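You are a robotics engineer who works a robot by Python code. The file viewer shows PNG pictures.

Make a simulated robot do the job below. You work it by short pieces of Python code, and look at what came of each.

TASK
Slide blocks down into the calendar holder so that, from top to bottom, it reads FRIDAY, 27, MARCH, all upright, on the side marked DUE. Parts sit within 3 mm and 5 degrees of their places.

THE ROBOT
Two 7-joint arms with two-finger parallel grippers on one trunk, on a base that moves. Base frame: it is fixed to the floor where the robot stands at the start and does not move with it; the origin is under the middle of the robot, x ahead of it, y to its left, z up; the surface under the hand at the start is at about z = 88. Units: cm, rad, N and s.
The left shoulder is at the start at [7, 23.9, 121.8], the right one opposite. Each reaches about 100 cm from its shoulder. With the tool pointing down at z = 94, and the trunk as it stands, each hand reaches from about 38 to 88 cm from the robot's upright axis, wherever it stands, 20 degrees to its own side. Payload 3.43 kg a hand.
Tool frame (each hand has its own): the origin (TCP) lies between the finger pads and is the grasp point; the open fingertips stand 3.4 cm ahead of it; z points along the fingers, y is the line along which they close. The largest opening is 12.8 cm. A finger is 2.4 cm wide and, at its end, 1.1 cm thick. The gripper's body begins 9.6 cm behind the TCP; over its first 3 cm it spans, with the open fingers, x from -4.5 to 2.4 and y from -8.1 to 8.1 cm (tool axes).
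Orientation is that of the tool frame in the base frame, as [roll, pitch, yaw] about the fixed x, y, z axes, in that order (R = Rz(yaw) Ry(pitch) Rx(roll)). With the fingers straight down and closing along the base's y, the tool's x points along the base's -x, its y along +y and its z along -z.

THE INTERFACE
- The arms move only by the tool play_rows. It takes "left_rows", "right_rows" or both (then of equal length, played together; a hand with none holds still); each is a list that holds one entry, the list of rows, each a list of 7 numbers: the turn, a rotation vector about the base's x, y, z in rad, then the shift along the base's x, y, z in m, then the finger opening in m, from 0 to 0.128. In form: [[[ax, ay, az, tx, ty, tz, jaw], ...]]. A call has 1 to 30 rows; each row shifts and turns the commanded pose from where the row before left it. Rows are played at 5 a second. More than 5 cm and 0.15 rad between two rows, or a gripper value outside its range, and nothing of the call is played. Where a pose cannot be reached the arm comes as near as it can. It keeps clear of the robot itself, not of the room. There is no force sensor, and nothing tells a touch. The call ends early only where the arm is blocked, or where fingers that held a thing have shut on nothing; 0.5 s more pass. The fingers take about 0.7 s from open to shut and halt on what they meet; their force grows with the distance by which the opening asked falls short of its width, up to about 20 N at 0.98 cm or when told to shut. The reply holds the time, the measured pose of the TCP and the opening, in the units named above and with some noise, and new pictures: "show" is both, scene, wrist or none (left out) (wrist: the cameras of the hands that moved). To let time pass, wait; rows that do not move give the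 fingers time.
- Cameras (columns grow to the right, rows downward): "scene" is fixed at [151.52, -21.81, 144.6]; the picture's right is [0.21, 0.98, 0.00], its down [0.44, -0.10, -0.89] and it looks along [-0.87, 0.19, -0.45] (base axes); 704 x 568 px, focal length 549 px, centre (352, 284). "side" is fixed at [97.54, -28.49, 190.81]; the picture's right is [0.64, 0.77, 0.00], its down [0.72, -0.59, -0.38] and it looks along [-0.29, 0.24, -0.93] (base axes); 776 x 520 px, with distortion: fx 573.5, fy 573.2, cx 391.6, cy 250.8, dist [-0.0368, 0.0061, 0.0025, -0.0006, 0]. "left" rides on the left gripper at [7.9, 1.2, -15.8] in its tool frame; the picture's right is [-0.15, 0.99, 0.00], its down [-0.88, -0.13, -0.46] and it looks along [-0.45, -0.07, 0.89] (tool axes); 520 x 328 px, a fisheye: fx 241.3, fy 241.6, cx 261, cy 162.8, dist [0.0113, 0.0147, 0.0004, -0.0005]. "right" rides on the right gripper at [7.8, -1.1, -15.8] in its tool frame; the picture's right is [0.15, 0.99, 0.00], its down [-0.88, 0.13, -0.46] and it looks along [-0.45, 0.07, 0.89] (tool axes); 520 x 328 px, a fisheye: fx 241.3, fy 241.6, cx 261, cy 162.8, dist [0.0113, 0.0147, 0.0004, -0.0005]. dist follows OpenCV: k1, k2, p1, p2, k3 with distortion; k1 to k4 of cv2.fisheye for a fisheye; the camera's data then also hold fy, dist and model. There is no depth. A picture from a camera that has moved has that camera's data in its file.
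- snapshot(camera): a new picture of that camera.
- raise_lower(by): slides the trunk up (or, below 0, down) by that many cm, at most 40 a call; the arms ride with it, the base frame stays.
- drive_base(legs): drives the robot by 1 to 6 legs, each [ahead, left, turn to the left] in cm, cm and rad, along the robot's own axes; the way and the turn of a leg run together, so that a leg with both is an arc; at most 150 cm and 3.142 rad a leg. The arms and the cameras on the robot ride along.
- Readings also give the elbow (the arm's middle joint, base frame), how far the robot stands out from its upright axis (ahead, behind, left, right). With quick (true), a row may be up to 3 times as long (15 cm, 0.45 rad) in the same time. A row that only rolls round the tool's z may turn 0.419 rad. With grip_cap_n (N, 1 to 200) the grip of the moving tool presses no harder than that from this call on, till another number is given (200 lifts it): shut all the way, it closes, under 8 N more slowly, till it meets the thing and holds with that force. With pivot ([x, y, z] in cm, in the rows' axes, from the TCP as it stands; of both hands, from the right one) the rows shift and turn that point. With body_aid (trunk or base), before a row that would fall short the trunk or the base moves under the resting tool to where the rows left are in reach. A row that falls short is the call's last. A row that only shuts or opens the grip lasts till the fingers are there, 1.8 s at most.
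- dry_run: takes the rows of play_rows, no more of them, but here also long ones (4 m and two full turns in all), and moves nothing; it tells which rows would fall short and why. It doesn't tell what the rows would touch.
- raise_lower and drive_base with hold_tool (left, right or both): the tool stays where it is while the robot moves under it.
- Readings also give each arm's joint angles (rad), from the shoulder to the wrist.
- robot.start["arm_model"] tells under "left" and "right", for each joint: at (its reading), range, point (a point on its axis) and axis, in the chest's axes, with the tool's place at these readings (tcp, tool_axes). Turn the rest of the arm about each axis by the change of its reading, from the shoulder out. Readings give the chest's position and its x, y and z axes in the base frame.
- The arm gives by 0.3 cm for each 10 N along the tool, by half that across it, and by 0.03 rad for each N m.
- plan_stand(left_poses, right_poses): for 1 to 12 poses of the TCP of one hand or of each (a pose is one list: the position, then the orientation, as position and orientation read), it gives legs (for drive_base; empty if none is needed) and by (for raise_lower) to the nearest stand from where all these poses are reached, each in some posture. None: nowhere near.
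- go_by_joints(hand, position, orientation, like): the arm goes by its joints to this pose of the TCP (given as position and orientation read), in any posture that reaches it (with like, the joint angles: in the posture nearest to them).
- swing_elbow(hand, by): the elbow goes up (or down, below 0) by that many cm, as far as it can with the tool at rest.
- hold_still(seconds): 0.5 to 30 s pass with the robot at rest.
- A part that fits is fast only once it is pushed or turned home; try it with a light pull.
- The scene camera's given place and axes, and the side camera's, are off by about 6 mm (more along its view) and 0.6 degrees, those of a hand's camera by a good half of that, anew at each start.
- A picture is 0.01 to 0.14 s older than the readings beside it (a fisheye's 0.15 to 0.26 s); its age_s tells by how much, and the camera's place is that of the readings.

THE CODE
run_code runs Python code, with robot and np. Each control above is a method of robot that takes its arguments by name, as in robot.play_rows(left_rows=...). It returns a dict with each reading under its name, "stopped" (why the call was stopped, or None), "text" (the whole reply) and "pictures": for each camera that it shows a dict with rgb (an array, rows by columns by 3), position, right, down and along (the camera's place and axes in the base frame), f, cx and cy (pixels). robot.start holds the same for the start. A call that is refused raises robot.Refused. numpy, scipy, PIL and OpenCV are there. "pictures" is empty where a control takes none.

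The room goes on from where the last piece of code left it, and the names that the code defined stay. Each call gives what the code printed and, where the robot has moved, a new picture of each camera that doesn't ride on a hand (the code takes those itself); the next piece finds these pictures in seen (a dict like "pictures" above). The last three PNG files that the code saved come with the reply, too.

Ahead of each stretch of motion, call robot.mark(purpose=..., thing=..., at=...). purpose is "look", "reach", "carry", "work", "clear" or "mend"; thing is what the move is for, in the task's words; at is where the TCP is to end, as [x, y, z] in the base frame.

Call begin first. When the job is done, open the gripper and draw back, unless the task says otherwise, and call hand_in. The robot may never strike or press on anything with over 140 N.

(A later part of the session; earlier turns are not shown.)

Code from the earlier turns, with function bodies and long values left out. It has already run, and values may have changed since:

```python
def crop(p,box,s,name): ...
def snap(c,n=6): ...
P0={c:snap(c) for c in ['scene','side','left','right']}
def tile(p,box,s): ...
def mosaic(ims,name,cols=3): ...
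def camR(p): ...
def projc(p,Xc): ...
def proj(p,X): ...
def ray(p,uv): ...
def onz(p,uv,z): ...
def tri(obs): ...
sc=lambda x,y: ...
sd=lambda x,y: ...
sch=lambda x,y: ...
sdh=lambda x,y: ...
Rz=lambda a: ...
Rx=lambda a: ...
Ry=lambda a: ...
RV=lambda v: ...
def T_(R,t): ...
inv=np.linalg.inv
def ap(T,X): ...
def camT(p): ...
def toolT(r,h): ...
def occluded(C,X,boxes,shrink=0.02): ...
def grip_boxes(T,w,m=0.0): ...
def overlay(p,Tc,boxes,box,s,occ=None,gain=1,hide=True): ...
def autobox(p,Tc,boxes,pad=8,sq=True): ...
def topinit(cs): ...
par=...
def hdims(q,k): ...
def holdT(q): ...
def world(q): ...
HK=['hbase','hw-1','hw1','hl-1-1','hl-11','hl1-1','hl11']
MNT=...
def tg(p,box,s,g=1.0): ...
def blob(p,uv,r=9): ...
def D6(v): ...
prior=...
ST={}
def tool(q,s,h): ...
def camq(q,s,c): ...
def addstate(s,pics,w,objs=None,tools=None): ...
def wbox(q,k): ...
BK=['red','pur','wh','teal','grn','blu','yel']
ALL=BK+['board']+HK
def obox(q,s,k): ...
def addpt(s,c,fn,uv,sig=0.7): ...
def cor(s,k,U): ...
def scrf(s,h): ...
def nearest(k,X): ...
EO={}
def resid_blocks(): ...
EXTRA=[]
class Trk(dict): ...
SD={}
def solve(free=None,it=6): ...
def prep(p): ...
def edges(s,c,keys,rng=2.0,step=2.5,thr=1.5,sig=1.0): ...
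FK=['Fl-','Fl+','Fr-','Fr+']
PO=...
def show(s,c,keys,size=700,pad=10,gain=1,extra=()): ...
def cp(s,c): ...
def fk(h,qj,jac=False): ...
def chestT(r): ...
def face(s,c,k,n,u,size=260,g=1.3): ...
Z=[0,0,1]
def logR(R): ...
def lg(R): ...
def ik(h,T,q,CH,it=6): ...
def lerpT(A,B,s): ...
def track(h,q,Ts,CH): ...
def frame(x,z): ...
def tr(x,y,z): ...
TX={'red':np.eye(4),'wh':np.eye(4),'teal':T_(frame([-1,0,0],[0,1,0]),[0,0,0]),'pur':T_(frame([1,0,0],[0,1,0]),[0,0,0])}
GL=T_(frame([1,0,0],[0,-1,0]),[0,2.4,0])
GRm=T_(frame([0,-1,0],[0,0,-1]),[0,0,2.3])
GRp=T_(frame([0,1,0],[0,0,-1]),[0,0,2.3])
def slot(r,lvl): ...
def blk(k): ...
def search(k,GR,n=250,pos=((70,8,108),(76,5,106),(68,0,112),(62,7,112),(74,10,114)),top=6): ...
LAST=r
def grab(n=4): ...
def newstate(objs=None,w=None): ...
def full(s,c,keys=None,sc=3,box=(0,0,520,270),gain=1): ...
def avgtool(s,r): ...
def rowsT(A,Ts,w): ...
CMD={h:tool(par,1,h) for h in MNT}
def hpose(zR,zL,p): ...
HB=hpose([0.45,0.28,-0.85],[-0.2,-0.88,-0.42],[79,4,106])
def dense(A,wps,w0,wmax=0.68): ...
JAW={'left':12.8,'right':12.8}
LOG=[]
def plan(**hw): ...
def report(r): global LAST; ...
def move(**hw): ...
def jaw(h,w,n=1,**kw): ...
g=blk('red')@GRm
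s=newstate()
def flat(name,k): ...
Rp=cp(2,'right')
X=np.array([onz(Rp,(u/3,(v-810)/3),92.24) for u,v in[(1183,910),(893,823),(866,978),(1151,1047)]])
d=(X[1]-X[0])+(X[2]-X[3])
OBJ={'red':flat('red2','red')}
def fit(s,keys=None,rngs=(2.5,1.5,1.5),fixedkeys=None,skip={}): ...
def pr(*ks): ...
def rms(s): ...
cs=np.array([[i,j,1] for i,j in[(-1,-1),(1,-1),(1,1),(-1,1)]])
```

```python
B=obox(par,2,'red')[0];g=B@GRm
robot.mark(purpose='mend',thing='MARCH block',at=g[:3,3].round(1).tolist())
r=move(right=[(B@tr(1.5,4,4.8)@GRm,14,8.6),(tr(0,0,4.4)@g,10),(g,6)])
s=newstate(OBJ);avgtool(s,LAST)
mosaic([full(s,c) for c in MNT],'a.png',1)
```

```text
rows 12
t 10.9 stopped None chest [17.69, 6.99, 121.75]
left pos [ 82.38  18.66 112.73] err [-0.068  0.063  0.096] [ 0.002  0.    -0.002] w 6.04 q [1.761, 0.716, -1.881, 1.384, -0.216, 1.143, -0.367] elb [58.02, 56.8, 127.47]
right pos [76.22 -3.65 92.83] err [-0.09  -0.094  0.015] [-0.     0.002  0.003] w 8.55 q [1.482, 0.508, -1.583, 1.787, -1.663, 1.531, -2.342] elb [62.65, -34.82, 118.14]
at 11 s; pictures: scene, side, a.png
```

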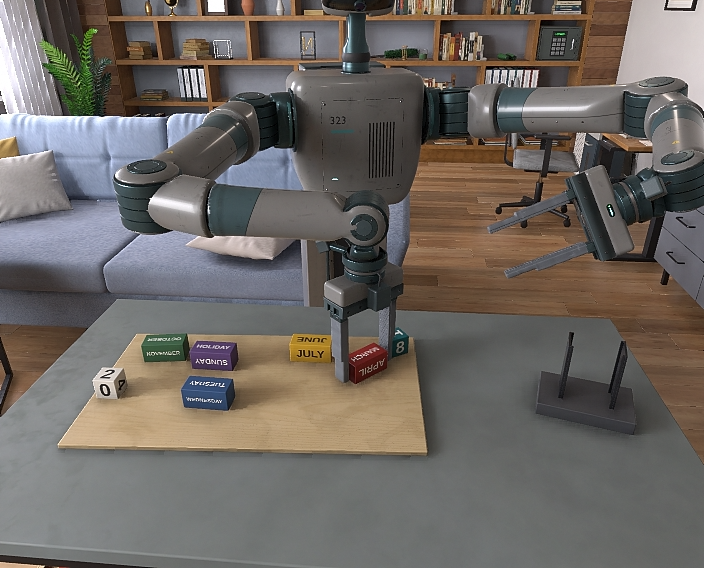

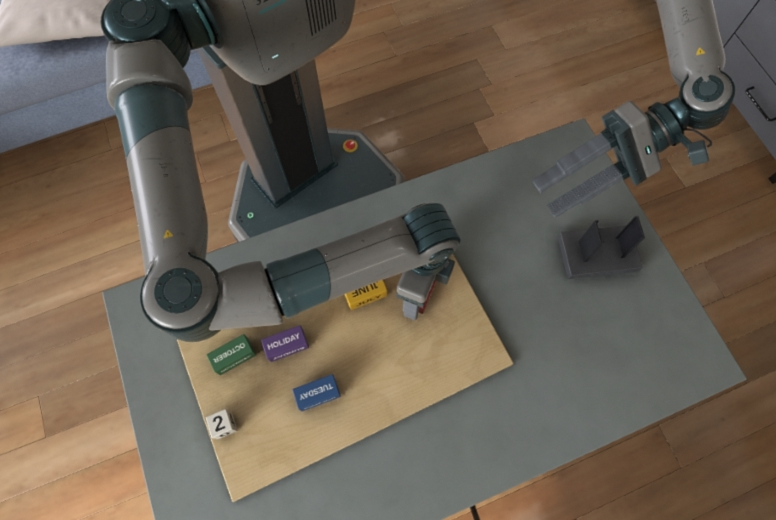

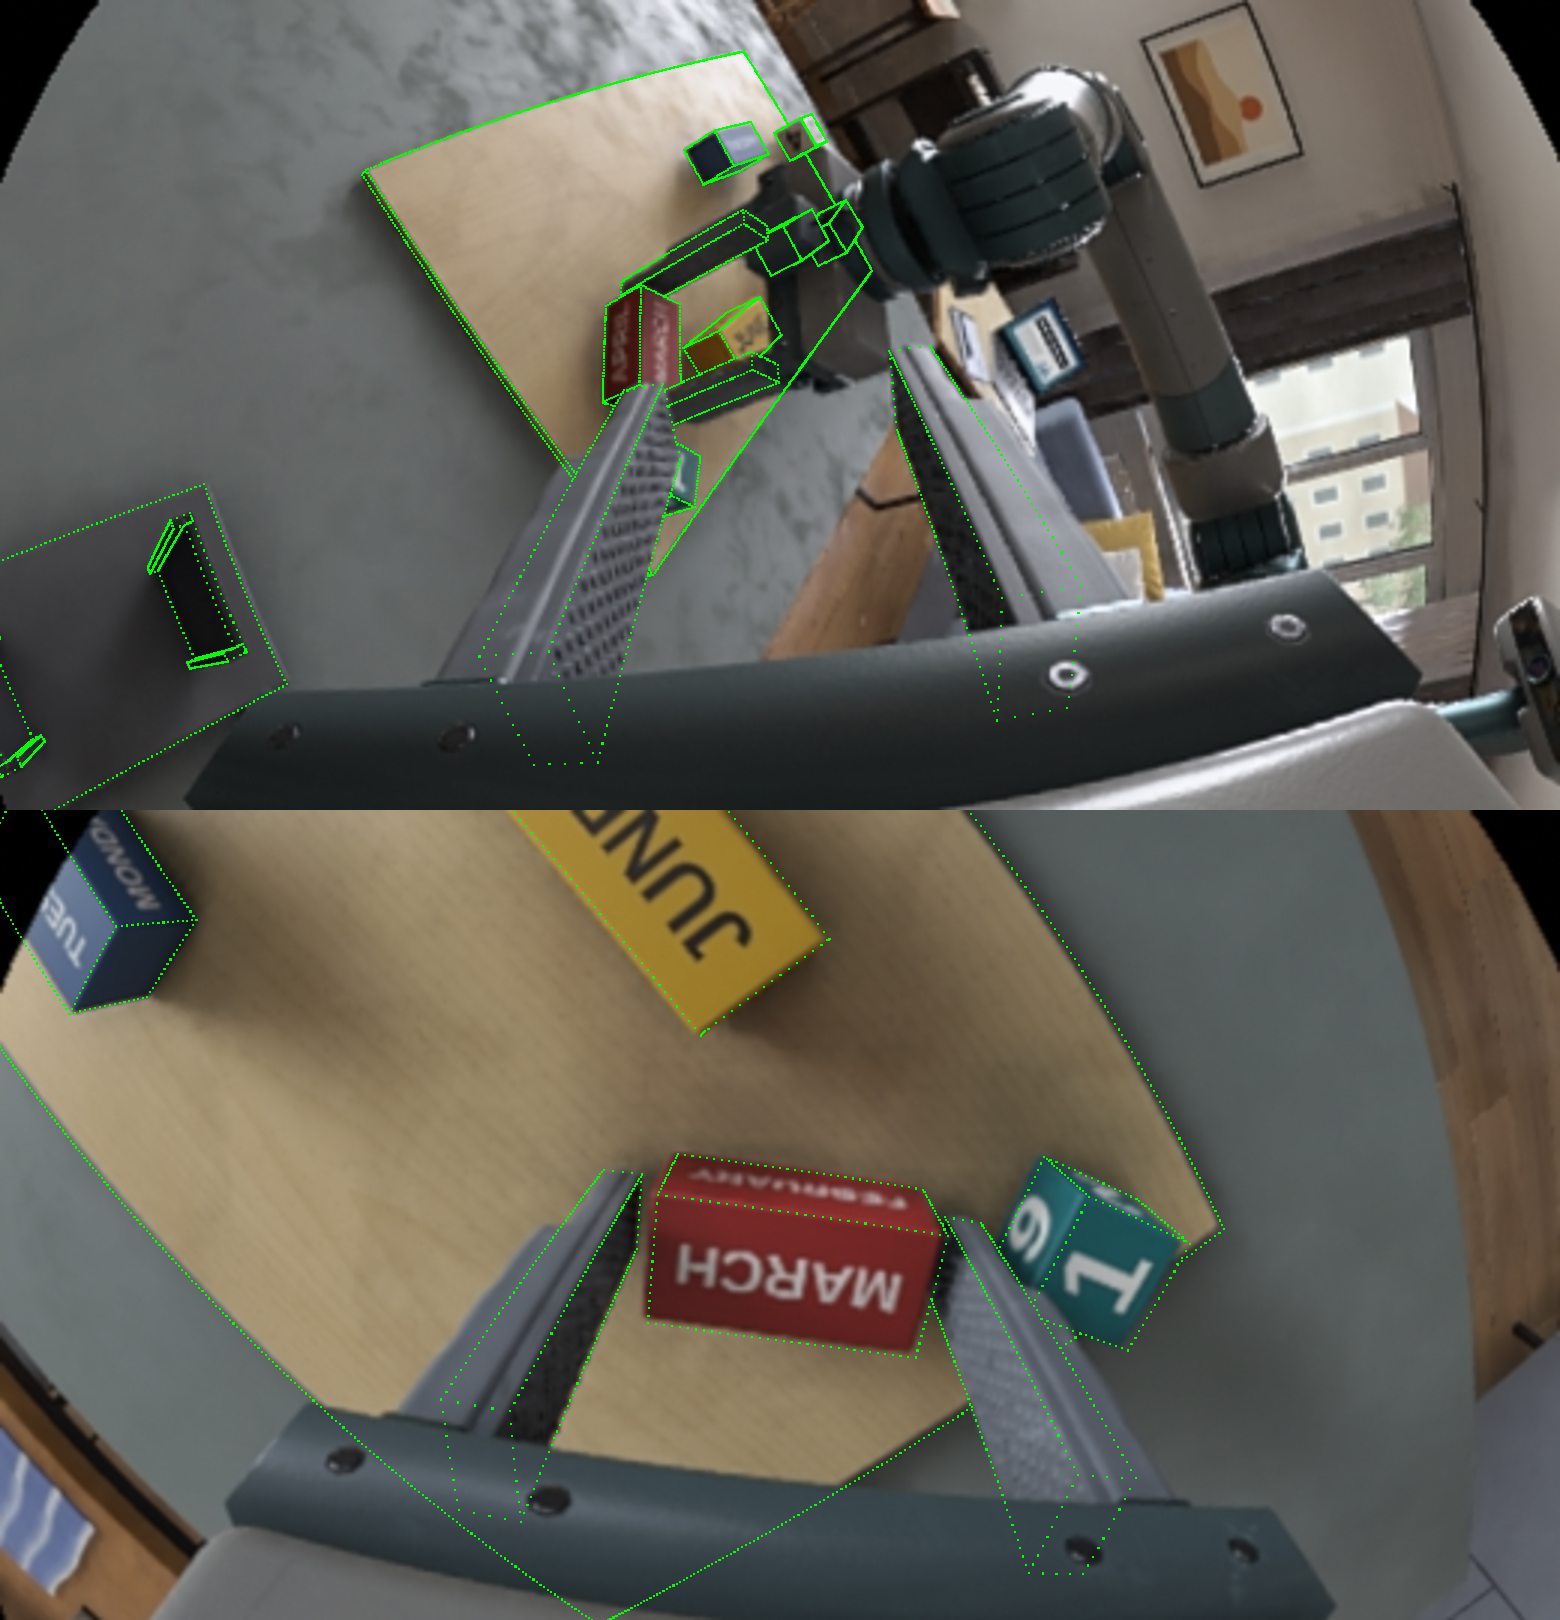

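```python
fit(3,fixedkeys=FK+['red'],skip={'side':['red','Fr-','Fr+']},rngs=(2.5,1.5));rms(3)
robot.mark(purpose='carry',thing='MARCH block',at=(HB@GRm)[:3,3].round(1).tolist())
r=jaw('right',0)
assert 6.6<r['right_width']<7.4
r=move(right=[(tr(0,0,5)@CMD['right'],10),(HB@GRm,16)],left=[(HB@GL@tr(0,0,-6),10)])
def held(name,k,h,G): 
    par[name]=np.zeros(6);prior[name]=(np.zeros(6),np.array([.3,.03,.3,.004,.03,.004]))
    Gi=inv(G);c=Gi[:3,3].copy()
    return lambda q,s:(tool(q,s,h)@tr(*c)@D6(q[name])@tr(*-c)@Gi@inv(TX[k]),hdims(q,k))
OBJ['red']=held('redR','red','right',GRm)
s=newstate(OBJ);avgtool(s,LAST)
mosaic([full(s,c,['red']+FK+HK) for c in MNT],'a.png',1)
```

```text
(np.float64(413.1), 4243)
(np.float64(382.2), 4243)
left red 37 0.25 | left wh 4 0.17 | left teal 9 0.51 | left blu 15 0.21 | left yel 16 0.19 | left board 43 0.08 | left hbase 41 0.08 | left hw-1 26 0.1 | left hl-1-1 7 0.14 | left hl-11 5 0.08 | left Fl- 21 0.26 | left Fl+ 26 0.21 | left Fr- 12 0.4 | left Fr+ 10 0.1 | right red 110 0.25 | right teal 63 0.45 | right blu 49 0.16 | right yel 53 0.32 | right board 19 0.35 | right Fr- 26 0.22 | right Fr+ 21 0.22 | scene Fl- 25 0.09 | scene Fl+ 24 0.39 | scene Fr- 21 0.18 | scene Fr+ 13 0.07 | scene red 51 0.22 | side Fl- 25 0.11 | side Fl+ 18 0.21 | 
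t 12.1 stopped None chest [17.7, 6.99, 121.75]
left pos [ 82.38  18.67 112.72] err [-0.068  0.073  0.086] [ 0.002  0.    -0.002] w 6.04 q [1.761, 0.716, -1.881, 1.384, -0.216, 1.143, -0.367] elb [58.02, 56.8, 127.47]
right pos [76.23 -3.61 92.83] err [-0.08  -0.054  0.015] [-0.001  0.003  0.003] w 7.16 q [1.482, 0.506, -1.583, 1.785, -1.662, 1.532, -2.342] elb [62.96, -34.79, 118.09]
rows 13
t 15.2 stopped None chest [17.66, 7.07, 121.74]
left pos [ 80.63  11.51 109.56] err [-0.136  0.034  0.162] [ 0.002  0.    -0.002] w 6.04 q [1.723, 0.641, -1.89, 1.484, -0.222, 0.962, -0.358] elb [59.78, 54.03, 126.24]
right pos [ 77.76   3.34 108.05] err [-0.207 -0.017  0.098] [-0.     0.002  0.002] w 7.16 q [1.653, 0.553, -1.482, 2.073, -1.915, 1.337, -2.838] elb [61.82, -36.8, 125.21]
at 15 s; pictures: scene, side, a.png
```

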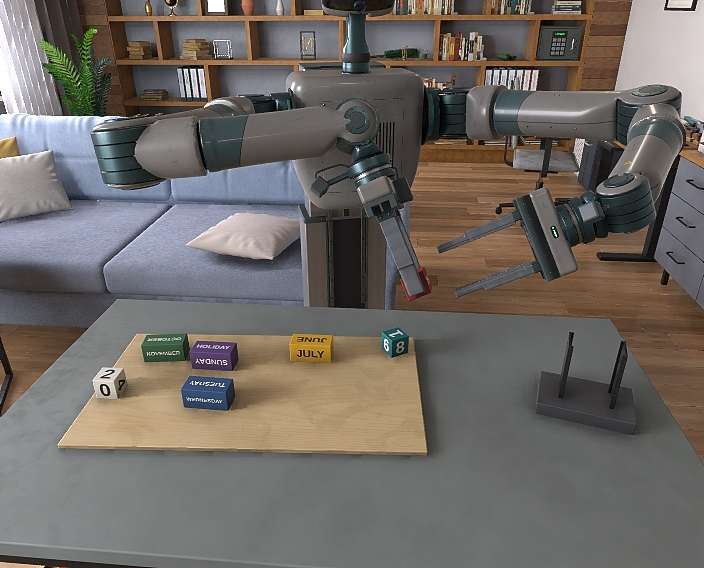

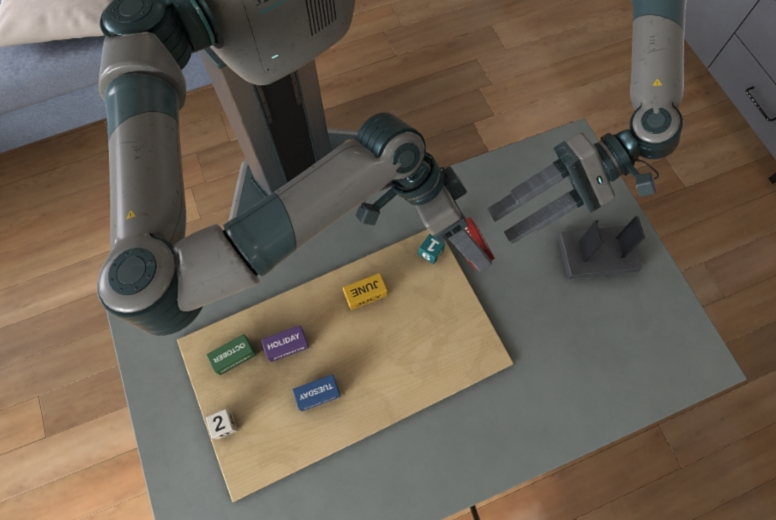

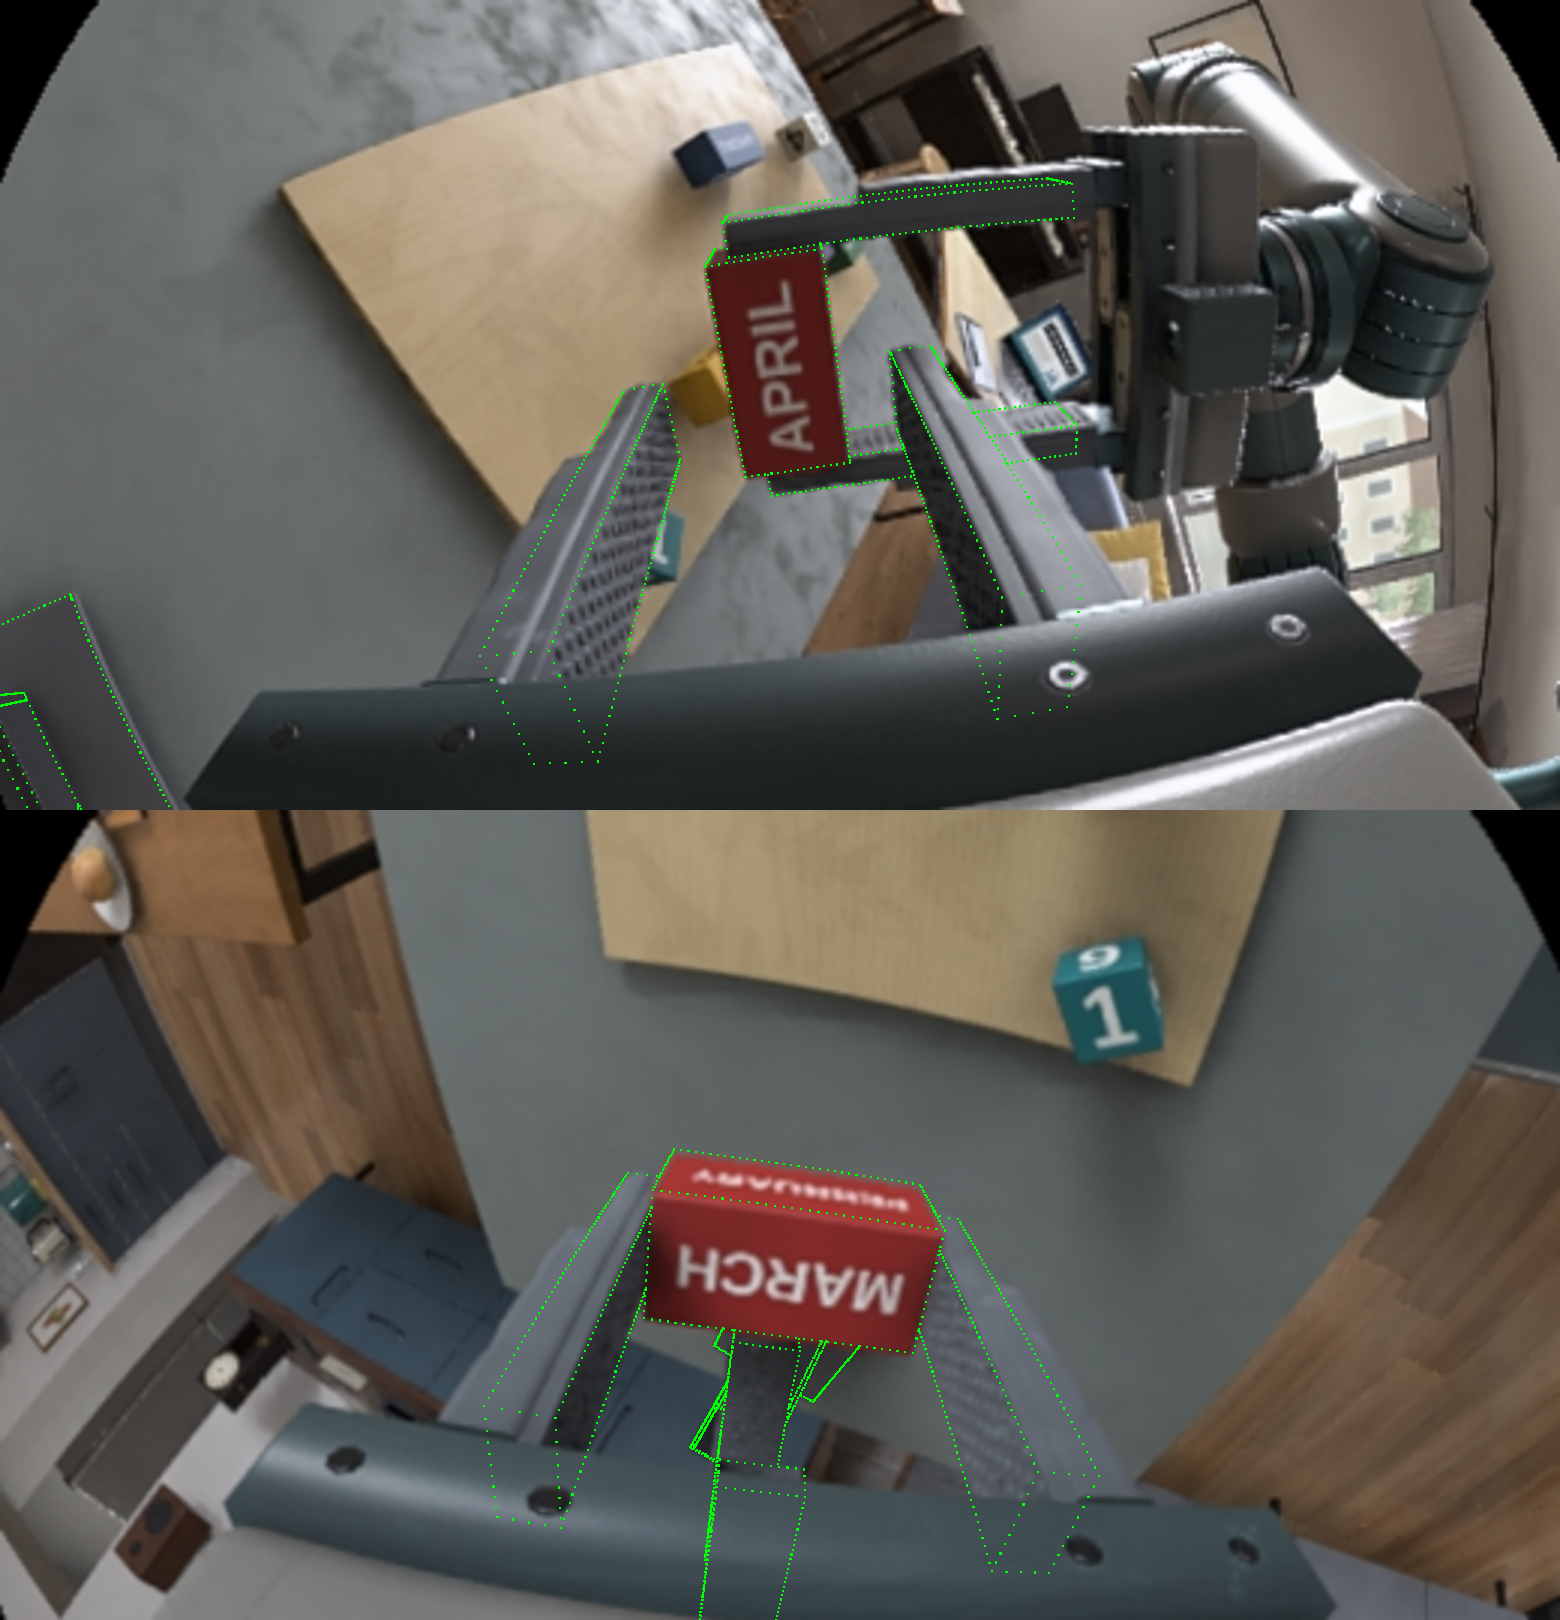

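```python
par['rho']=np.array([0.1]);prior['rho']=(np.array([0.1]),np.array([0.1]))
def bevel(s,c,k,U):
    T,h=obox(par,s,k);o=ap(inv(T),camq(par,s,c)[:3,3])[0];V=np.zeros_like(U)
    if k not in BK: return V
    for i,u in enumerate(U):
        b,c_=np.where(np.abs(u)>0.9999)[0][:2];sg=u[[b,c_]];d=(o-u*h)[[b,c_]]
        if (d*sg>0).all(): m=sg/2**.5
        else:
            m=np.array([-d[1],d[0]])/np.linalg.norm(d);m*=np.sign(m@sg)
        V[i,[b,c_]]=m-sg
    return V
def resid_blocks():
    B=[]
    for s,c,fn,uv,sig in PO:
        B.append(lambda q,s=s,c=c,fn=fn,uv=uv,sig=sig:((projc(P0[c],ap(inv(camq(q,s,c)),fn(q)))-uv)/sig).ravel())
    for (s,c,k),(U,N,uv,sig) in EO.items():
        def f(q,s=s,c=c,k=k,U=U,N=N,uv=uv,sig=sig,V=bevel(s,c,k,U)):
            T,h=obox(q,s,k);e=((projc(P0[c],ap(inv(camq(q,s,c))@T,U*h+q['rho'][0]*V))-uv)*N).sum(1)
            return np.sign(e)*np.sqrt(np.log1p((e/0.6)**2))*0.6/sig
        B.append(f)
    for k,(m,sg) in prior.items(): B.append(lambda q,k=k,m=m,sg=sg:(q[k]-m)/sg)
    return B+EXTRA
fit(4,fixedkeys=FK+['red'],rngs=(2,1.5));rms(4)
pr('dim','rho','zb','hold','hwall','redR','c_left','c_right','fin','t_4_left','t_4_right')
def v6(T): return np.r_[T[:3,3],logR(T[:3,:3])]
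def dlt(A,B): return np.r_[A[:3,3]-B[:3,3],logR(A[:3,:3]@B[:3,:3].T)]
for h in MNT: print(h,'true-cmd',dlt(tool(par,4,h),CMD[h]))
print('left rel grasp',v6(inv(obox(par,4,'red')[0]@GL)@tool(par,4,'left')))
for C,rd in LOG: print([dlt(toolT(rd,h),C[h]) for h in MNT])
for s_ in(2,3,4): print([dlt(camT(ST[s_]['pics'][h])@inv(MNT[h]),toolT(ST[s_]['read'],h)) for h in MNT])
```

```text
(np.float64(457.1), 4934)
(np.float64(444.2), 4927)
left red 71 0.32 | left wh 9 0.12 | left teal 11 0.59 | left grn 6 0.35 | left blu 27 0.26 | left yel 22 0.26 | left board 52 0.11 | left hbase 9 0.09 | left hw-1 13 0.09 | left Fl- 24 0.25 | left Fl+ 26 0.16 | left Fr- 24 0.26 | left Fr+ 9 0.37 | right red 69 0.62 | right teal 43 0.47 | right board 32 0.09 | right hbase 11 0.29 | right hl-11 6 0.16 | right hl1-1 8 0.65 | right Fr- 13 0.24 | scene Fl- 24 0.17 | scene Fl+ 25 0.25 | scene Fr- 25 0.82 | scene red 28 0.24 | side Fl- 28 0.08 | side Fl+ 25 0.06 | side Fr- 14 0.31 | side red 11 0.48 | 
dim [3.577 7.201 3.574] [0.016 0.023 0.02 ]
rho [0.131] [0.033]
zb [88.738] [0.054]
hold [91.806 28.175  0.991 90.004] [0.046 0.048 0.003 0.062]
hwall [3.689 0.268 1.881 0.254 0.37  9.643] [0.028 0.03  0.068 0.069 0.033 0.103]
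redR [-0.159  0.005  0.085 -0.     0.012 -0.   ] [0.024 0.018 0.058 0.003 0.01  0.003]
c_left [-0.014  0.545  1.141 -0.002  0.001  0.003] [0.014 0.028 0.048 0.001 0.001 0.001]
c_right [-0.177  0.065  0.138 -0.004 -0.003 -0.   ] [0.019 0.03  0.048 0.001 0.001 0.001]
fin [1.141 3.349 0.04 ] [0.01  0.043 0.008]
t_4_left [ 0.05  -0.064 -0.035 -0.     0.    -0.001] [0.039 0.042 0.045 0.001 0.001 0.001]
t_4_right [ 0.105  0.029  0.002  0.    -0.    -0.   ] [0.042 0.039 0.055 0.001 0.001 0.001]
left true-cmd [-0.027  0.021  0.093  0.001  0.001 -0.001]
right true-cmd [-0.15  -0.114  0.05   0.     0.002  0.004]
left rel grasp [ 0.112  0.119 -6.001  0.011 -0.005  0.002]
[array([-0.138,  0.063,  0.016,  0.002,  0.   , -0.   ]), array([-0.034, -0.079,  0.048,  0.001,  0.003, -0.   ])]
[array([-0.068,  0.063,  0.096,  0.002,  0.   , -0.002]), array([-0.09 , -0.094,  0.015, -0.   ,  0.002,  0.003])]
[array([-0.068,  0.073,  0.086,  0.002,  0.   , -0.002]), array([-0.08 , -0.054,  0.015, -0.001,  0.003,  0.003])]
[array([-0.136,  0.034,  0.162,  0.002,  0.   , -0.002]), array([-0.207, -0.017,  0.098, -0.   ,  0.002,  0.002])]
[array([ 0.056, -0.074, -0.132,  0.001, -0.001,  0.   ]), array([ 0.07 , -0.079,  0.078,  0.001,  0.002,  0.001])]
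[array([-0.032, -0.103,  0.016, -0.   , -0.002,  0.002]), array([ 0.086, -0.129, -0.036,  0.001, -0.001, -0.001])]
[array([ 0.059, -0.088, -0.092, -0.001,  0.   ,  0.001]), array([ 0.206, -0.028,  0.011,  0.001,  0.001,  0.002])]
at 15 s; pictures: none, as the robot has not moved
```

```python
BIAS={h:np.zeros(6) for h in MNT}
def setbias(s):
    for h in MNT: BIAS[h]=dlt(tool(par,s,h),CMD[h])
def cm(h,T): return T_(RV(-BIAS[h][3:])@T[:3,:3],T[:3,3]-BIAS[h][:3])
setbias(4)
g=obox(par,4,'red')[0]@GL
robot.mark(purpose='reach',thing='MARCH block',at=g[:3,3].round(1).tolist())
r=move(left=[(cm('left',g),7)])
assert not r['stopped']
r=jaw('left',0)
s=newstate(OBJ);avgtool(s,LAST)
mosaic([full(s,c,['red']+FK) for c in MNT],'a.png',1)
```

```text
rows 8
t 17.1 stopped None chest [17.66, 7.04, 121.74]
left pos [ 79.53   6.18 106.9 ] err [ 0.082 -0.002  0.008] [ 0.006 -0.001 -0.003] w 6.04 q [1.674, 0.572, -1.876, 1.527, -0.236, 0.84, -0.349] elb [61.84, 51.52, 124.56]
right pos [ 77.77   3.29 108.04] err [-0.197 -0.067  0.088] [0.001 0.002 0.003] w 7.16 q [1.653, 0.553, -1.482, 2.073, -1.913, 1.337, -2.838] elb [61.82, -36.8, 125.21]
t 18.2 stopped None chest [17.66, 7.04, 121.74]
left pos [ 79.49   6.17 106.9 ] err [ 0.042 -0.012  0.008] [ 0.004 -0.    -0.001] w 3.53 q [1.674, 0.572, -1.876, 1.529, -0.236, 0.84, -0.347] elb [61.84, 51.52, 124.56]
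right pos [ 77.74   3.3  108.04] err [-0.227 -0.057  0.088] [0.001 0.003 0.005] w 7.16 q [1.653, 0.553, -1.482, 2.073, -1.911, 1.339, -2.838] elb [61.82, -36.8, 125.21]
at 18 s; pictures: scene, side, a.png
```

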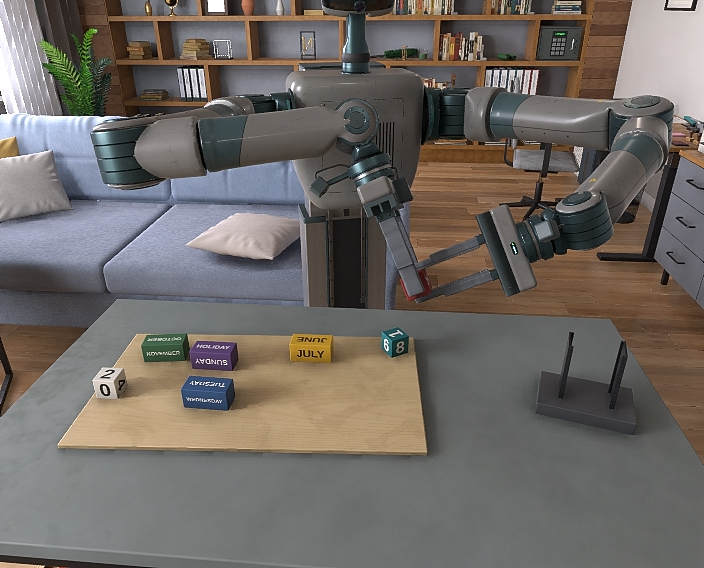

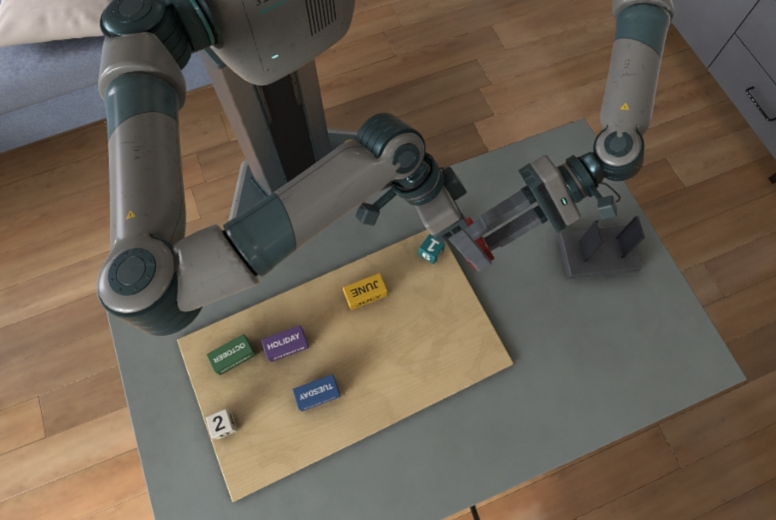

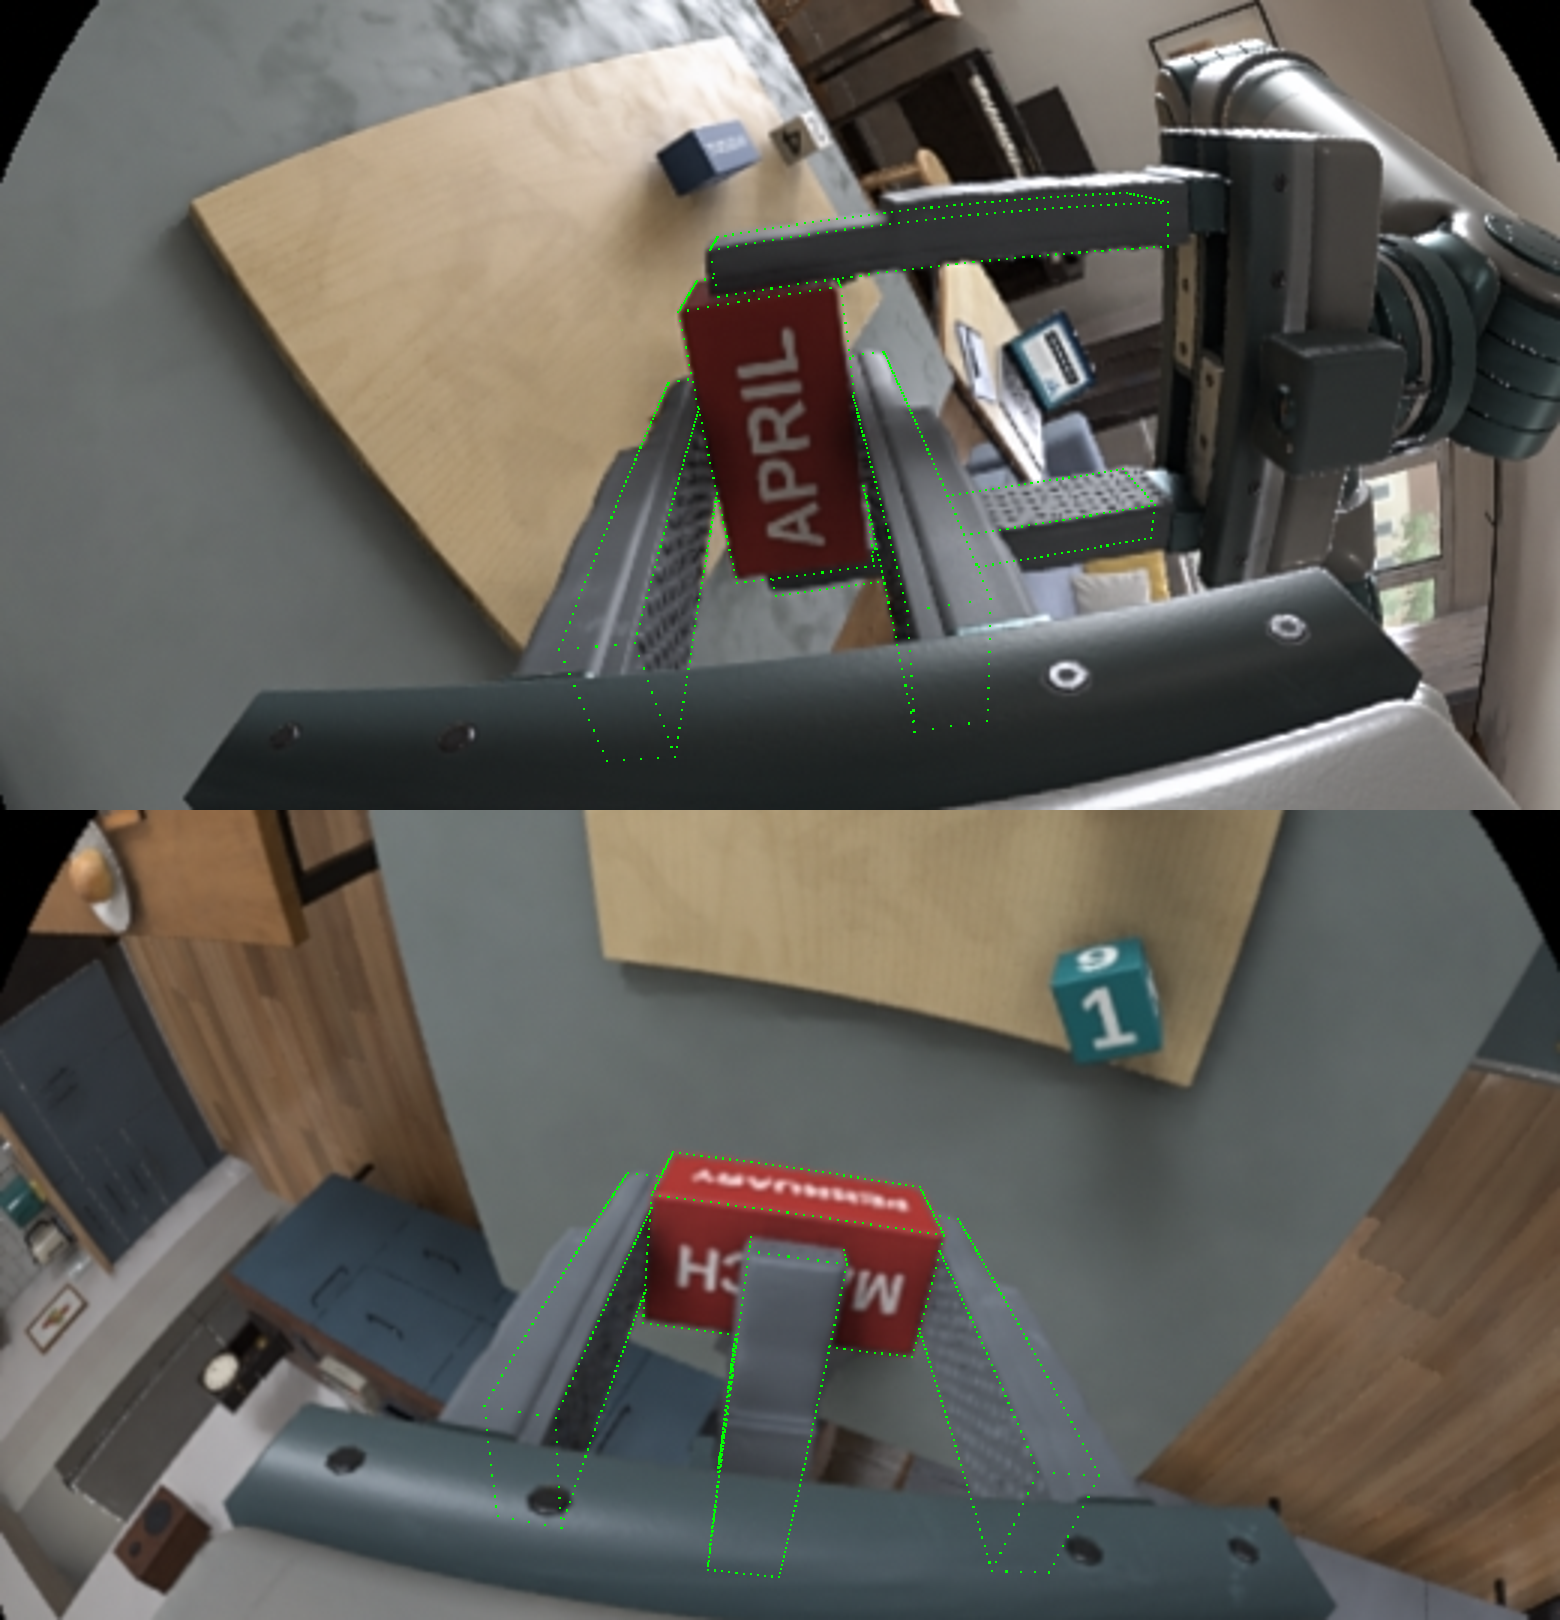

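```python
OBJ['red']=held('redL','red','left',GL)
def link(s,f1,f2): EXTRA.append(lambda q:v6(inv(f1(q,s)[0])@f2(q,s)[0])/np.array([.02,.02,.02,.01,.004,.004]))
link(5,ST[5]['objs']['red'],OBJ['red'])
fit(5,fixedkeys=FK,rngs=(2,1.5));pr('redL','redR');setbias(5);print(BIAS)
robot.mark(purpose='clear',thing='MARCH block',at=CMD['right'][:3,3].round(1).tolist())
r=jaw('right',9.5)
def grip(k,s,h): return inv(OBJ[k](par,s)[0]@TX[k])@tool(par,s,h)
def above(r_,gap): return holdT(par)@T_(frame([-1,0,0],[0,1,0]),[-r_,0,par['hwall'][5]+gap+par['dim'][0]/2])
G=grip('red',5,'left')
robot.mark(purpose='carry',thing='MARCH block',at=(slot(0,0)@G)[:3,3].round(1).tolist())
r=move(left=[(CMD['left']@tr(0,0,-5.5),10),(cm('left',above(0,4.5)@G),18),(cm('left',above(0,1.0)@G),6)])
s=newstate(OBJ);avgtool(s,LAST)
mosaic([full(s,c,['red']+FK+HK,gain=1.5) for c in MNT],'a.png',1)
```

```text
(np.float64(503.1), 5421)
(np.float64(505.0), 5461)
redL [ 0.032  0.016 -0.068 -0.001 -0.001 -0.001] [0.028 0.02  0.048 0.004 0.005 0.003]
redR [-0.171 -0.006  0.08   0.     0.02   0.001] [0.019 0.014 0.047 0.003 0.005 0.003]
{'left': array([-0.066, -0.095,  0.055,  0.004,  0.   , -0.001]), 'right': array([-0.16 , -0.195,  0.051,  0.002,  0.004,  0.005])}
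t 18.8 stopped None chest [17.66, 7.05, 121.74]
left pos [ 79.32   6.06 107.04] err [-0.128 -0.122  0.148] [ 0.004  0.    -0.003] w 3.53 q [1.672, 0.572, -1.876, 1.527, -0.236, 0.841, -0.349] elb [61.84, 51.52, 124.56]
right pos [ 77.78   3.33 108.05] err [-0.187 -0.027  0.098] [0.002 0.005 0.004] w 9.48 q [1.653, 0.552, -1.482, 2.072, -1.909, 1.339, -2.84] elb [61.82, -36.8, 125.21]
rows 23
t 23.7 stopped None chest [17.69, 7.05, 121.75]
left pos [ 92.04  28.36 104.92] err [0.131 0.046 0.199] [ 0.002 -0.001 -0.   ] w 3.53 q [1.908, 0.421, -2.058, 1.169, -1.148, 1.382, -1.518] elb [62.52, 46.02, 133.46]
right pos [ 77.91   3.42 107.96] err [-0.057  0.063  0.008] [0.002 0.005 0.004] w 9.48 q [1.653, 0.553, -1.48, 2.072, -1.909, 1.337, -2.84] elb [62.1, -37.13, 125.08]
at 24 s; pictures: scene, side, a.png
```

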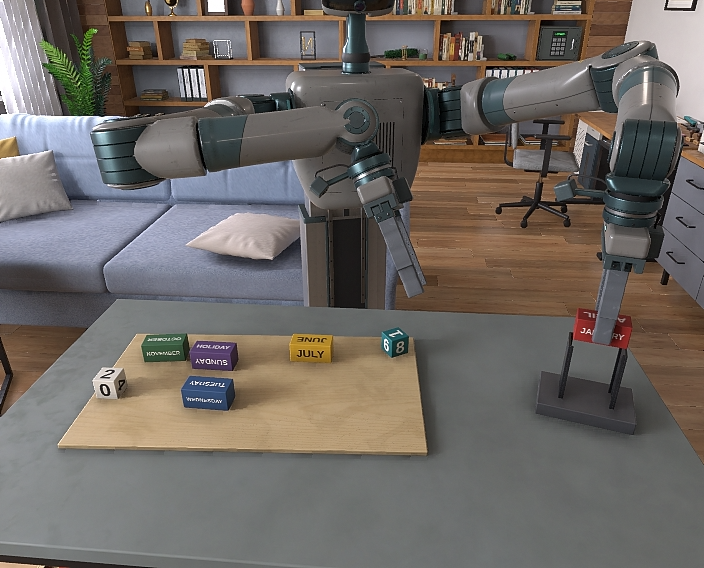

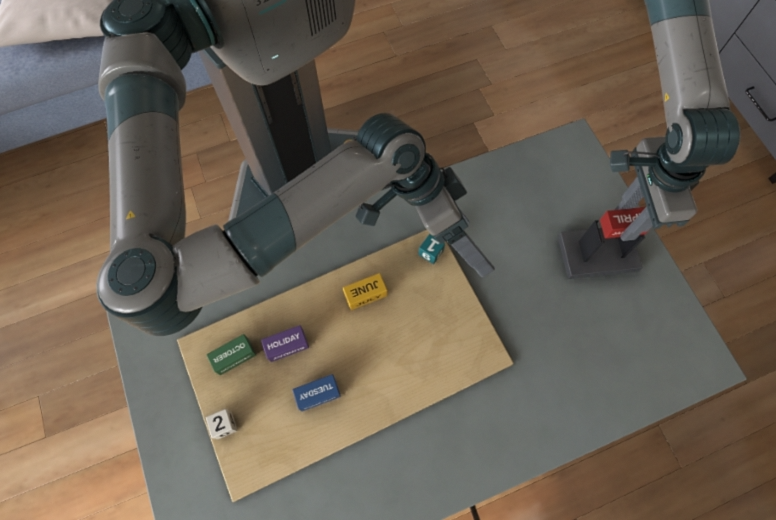

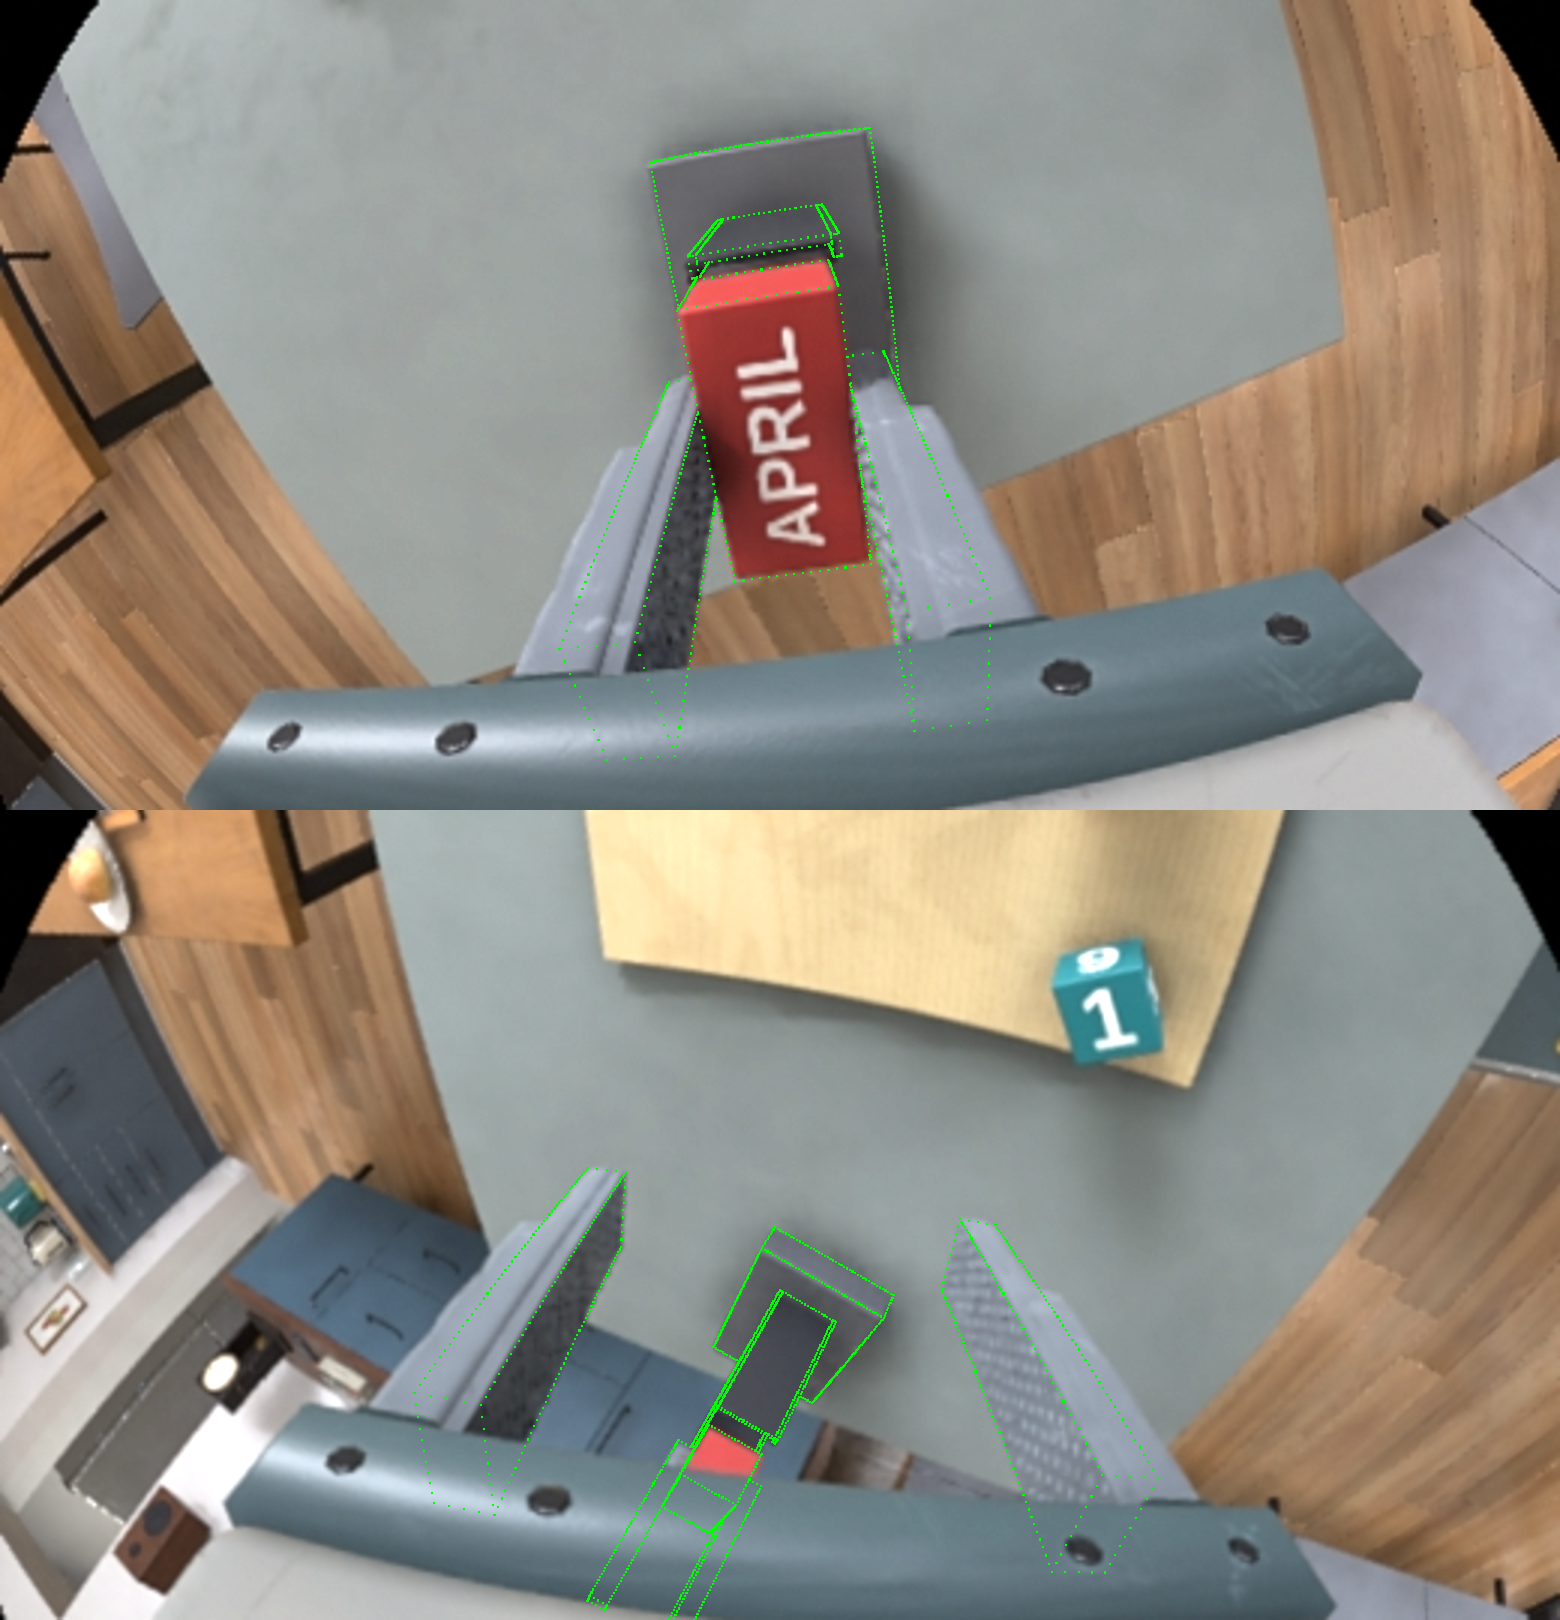

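```python
fit(6,keys=['red','board','teal']+HK+FK,fixedkeys=FK+['red']+HK,rngs=(2,1.5));rms(6)
pr('dim','zb','hold','hwall','hbase','redL','t_6_left');setbias(6);print(BIAS)
def inslot(k,s,r_=0): return v6(inv(above(r_,0))@obox(par,s,k)[0]@TX[k])
print('r,u,n',inslot('red',6))
def pair(s,c,keys,size=600,gain=1.6,extra=(),pad=10):
    Tc=camq(par,s,c);p=ST[s]['pics'][c];B=[obox(par,s,k) for k in keys];bx=autobox(p,Tc,B,pad);sc_=size/(bx[2]-bx[0])
    return [overlay(p,Tc,[],bx,sc_,gain=gain),overlay(p,Tc,B+[obox(par,s,k) for k in extra],bx,sc_,gain=gain)]
mosaic(pair(6,'left',['hw-1'],extra=HK+['red'],pad=14,gain=2,size=700)+pair(6,'scene',['red'],extra=HK,size=700),'a.png',2)
mosaic(pair(6,'right',['hw-1','red'],extra=HK,size=700)+pair(6,'side',['red'],extra=HK,size=700),'b.png',2)
```

```text
(np.float64(622.3), 6271)
(np.float64(596.9), 6256)
left red 77 0.56 | left hbase 23 0.32 | left hw-1 5 0.14 | left hl-1-1 6 0.25 | left Fl- 13 0.3 | left Fl+ 12 0.49 | right board 31 0.06 | right teal 40 0.34 | right hbase 52 0.32 | right hw-1 13 0.29 | right hl-1-1 30 0.45 | right hl-11 9 0.1 | right hl1-1 15 0.24 | right Fr- 27 0.1 | right Fr+ 13 0.24 | scene Fl- 25 0.25 | scene Fr- 25 0.64 | scene red 47 0.32 | scene hbase 83 0.23 | scene hw-1 5 0.32 | scene hw1 4 0.05 | scene hl-1-1 37 0.08 | scene hl-11 6 0.13 | scene hl1-1 26 0.05 | scene hl11 17 0.05 | side Fl- 11 0.14 | side Fl+ 4 0.36 | side Fr- 16 0.15 | side red 31 0.34 | side hbase 42 0.25 | side hw-1 7 0.15 | side hw1 6 0.12 | side hl-1-1 4 0.19 | side hl-11 10 0.08 | side hl1-1 11 0.29 | 
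dim [3.58  7.218 3.583] [0.014 0.021 0.018]
zb [88.758] [0.047]
hold [91.845 28.214  0.991 90.043] [0.038 0.04  0.002 0.051]
hwall [3.687 0.276 2.017 0.117 0.382 9.589] [0.023 0.025 0.046 0.048 0.026 0.073]
hbase [6.829 4.454 2.057 0.014] [0.019 0.015 0.037 0.022]
redL [ 0.006  0.01  -0.058 -0.001  0.005 -0.002] [0.017 0.013 0.044 0.004 0.004 0.003]
t_6_left [ 0.12   0.044  0.041 -0.    -0.     0.   ] [0.042 0.041 0.048 0.001 0.001 0.001]
{'left': array([-0.006, -0.07 ,  0.112,  0.002, -0.001, -0.001]), 'right': array([-0.073, -0.126, -0.004,  0.001,  0.006,  0.005])}
r,u,n [-0.046  1.069 -0.029  0.002  0.     0.007]
at 24 s; pictures: a.png, b.png
```

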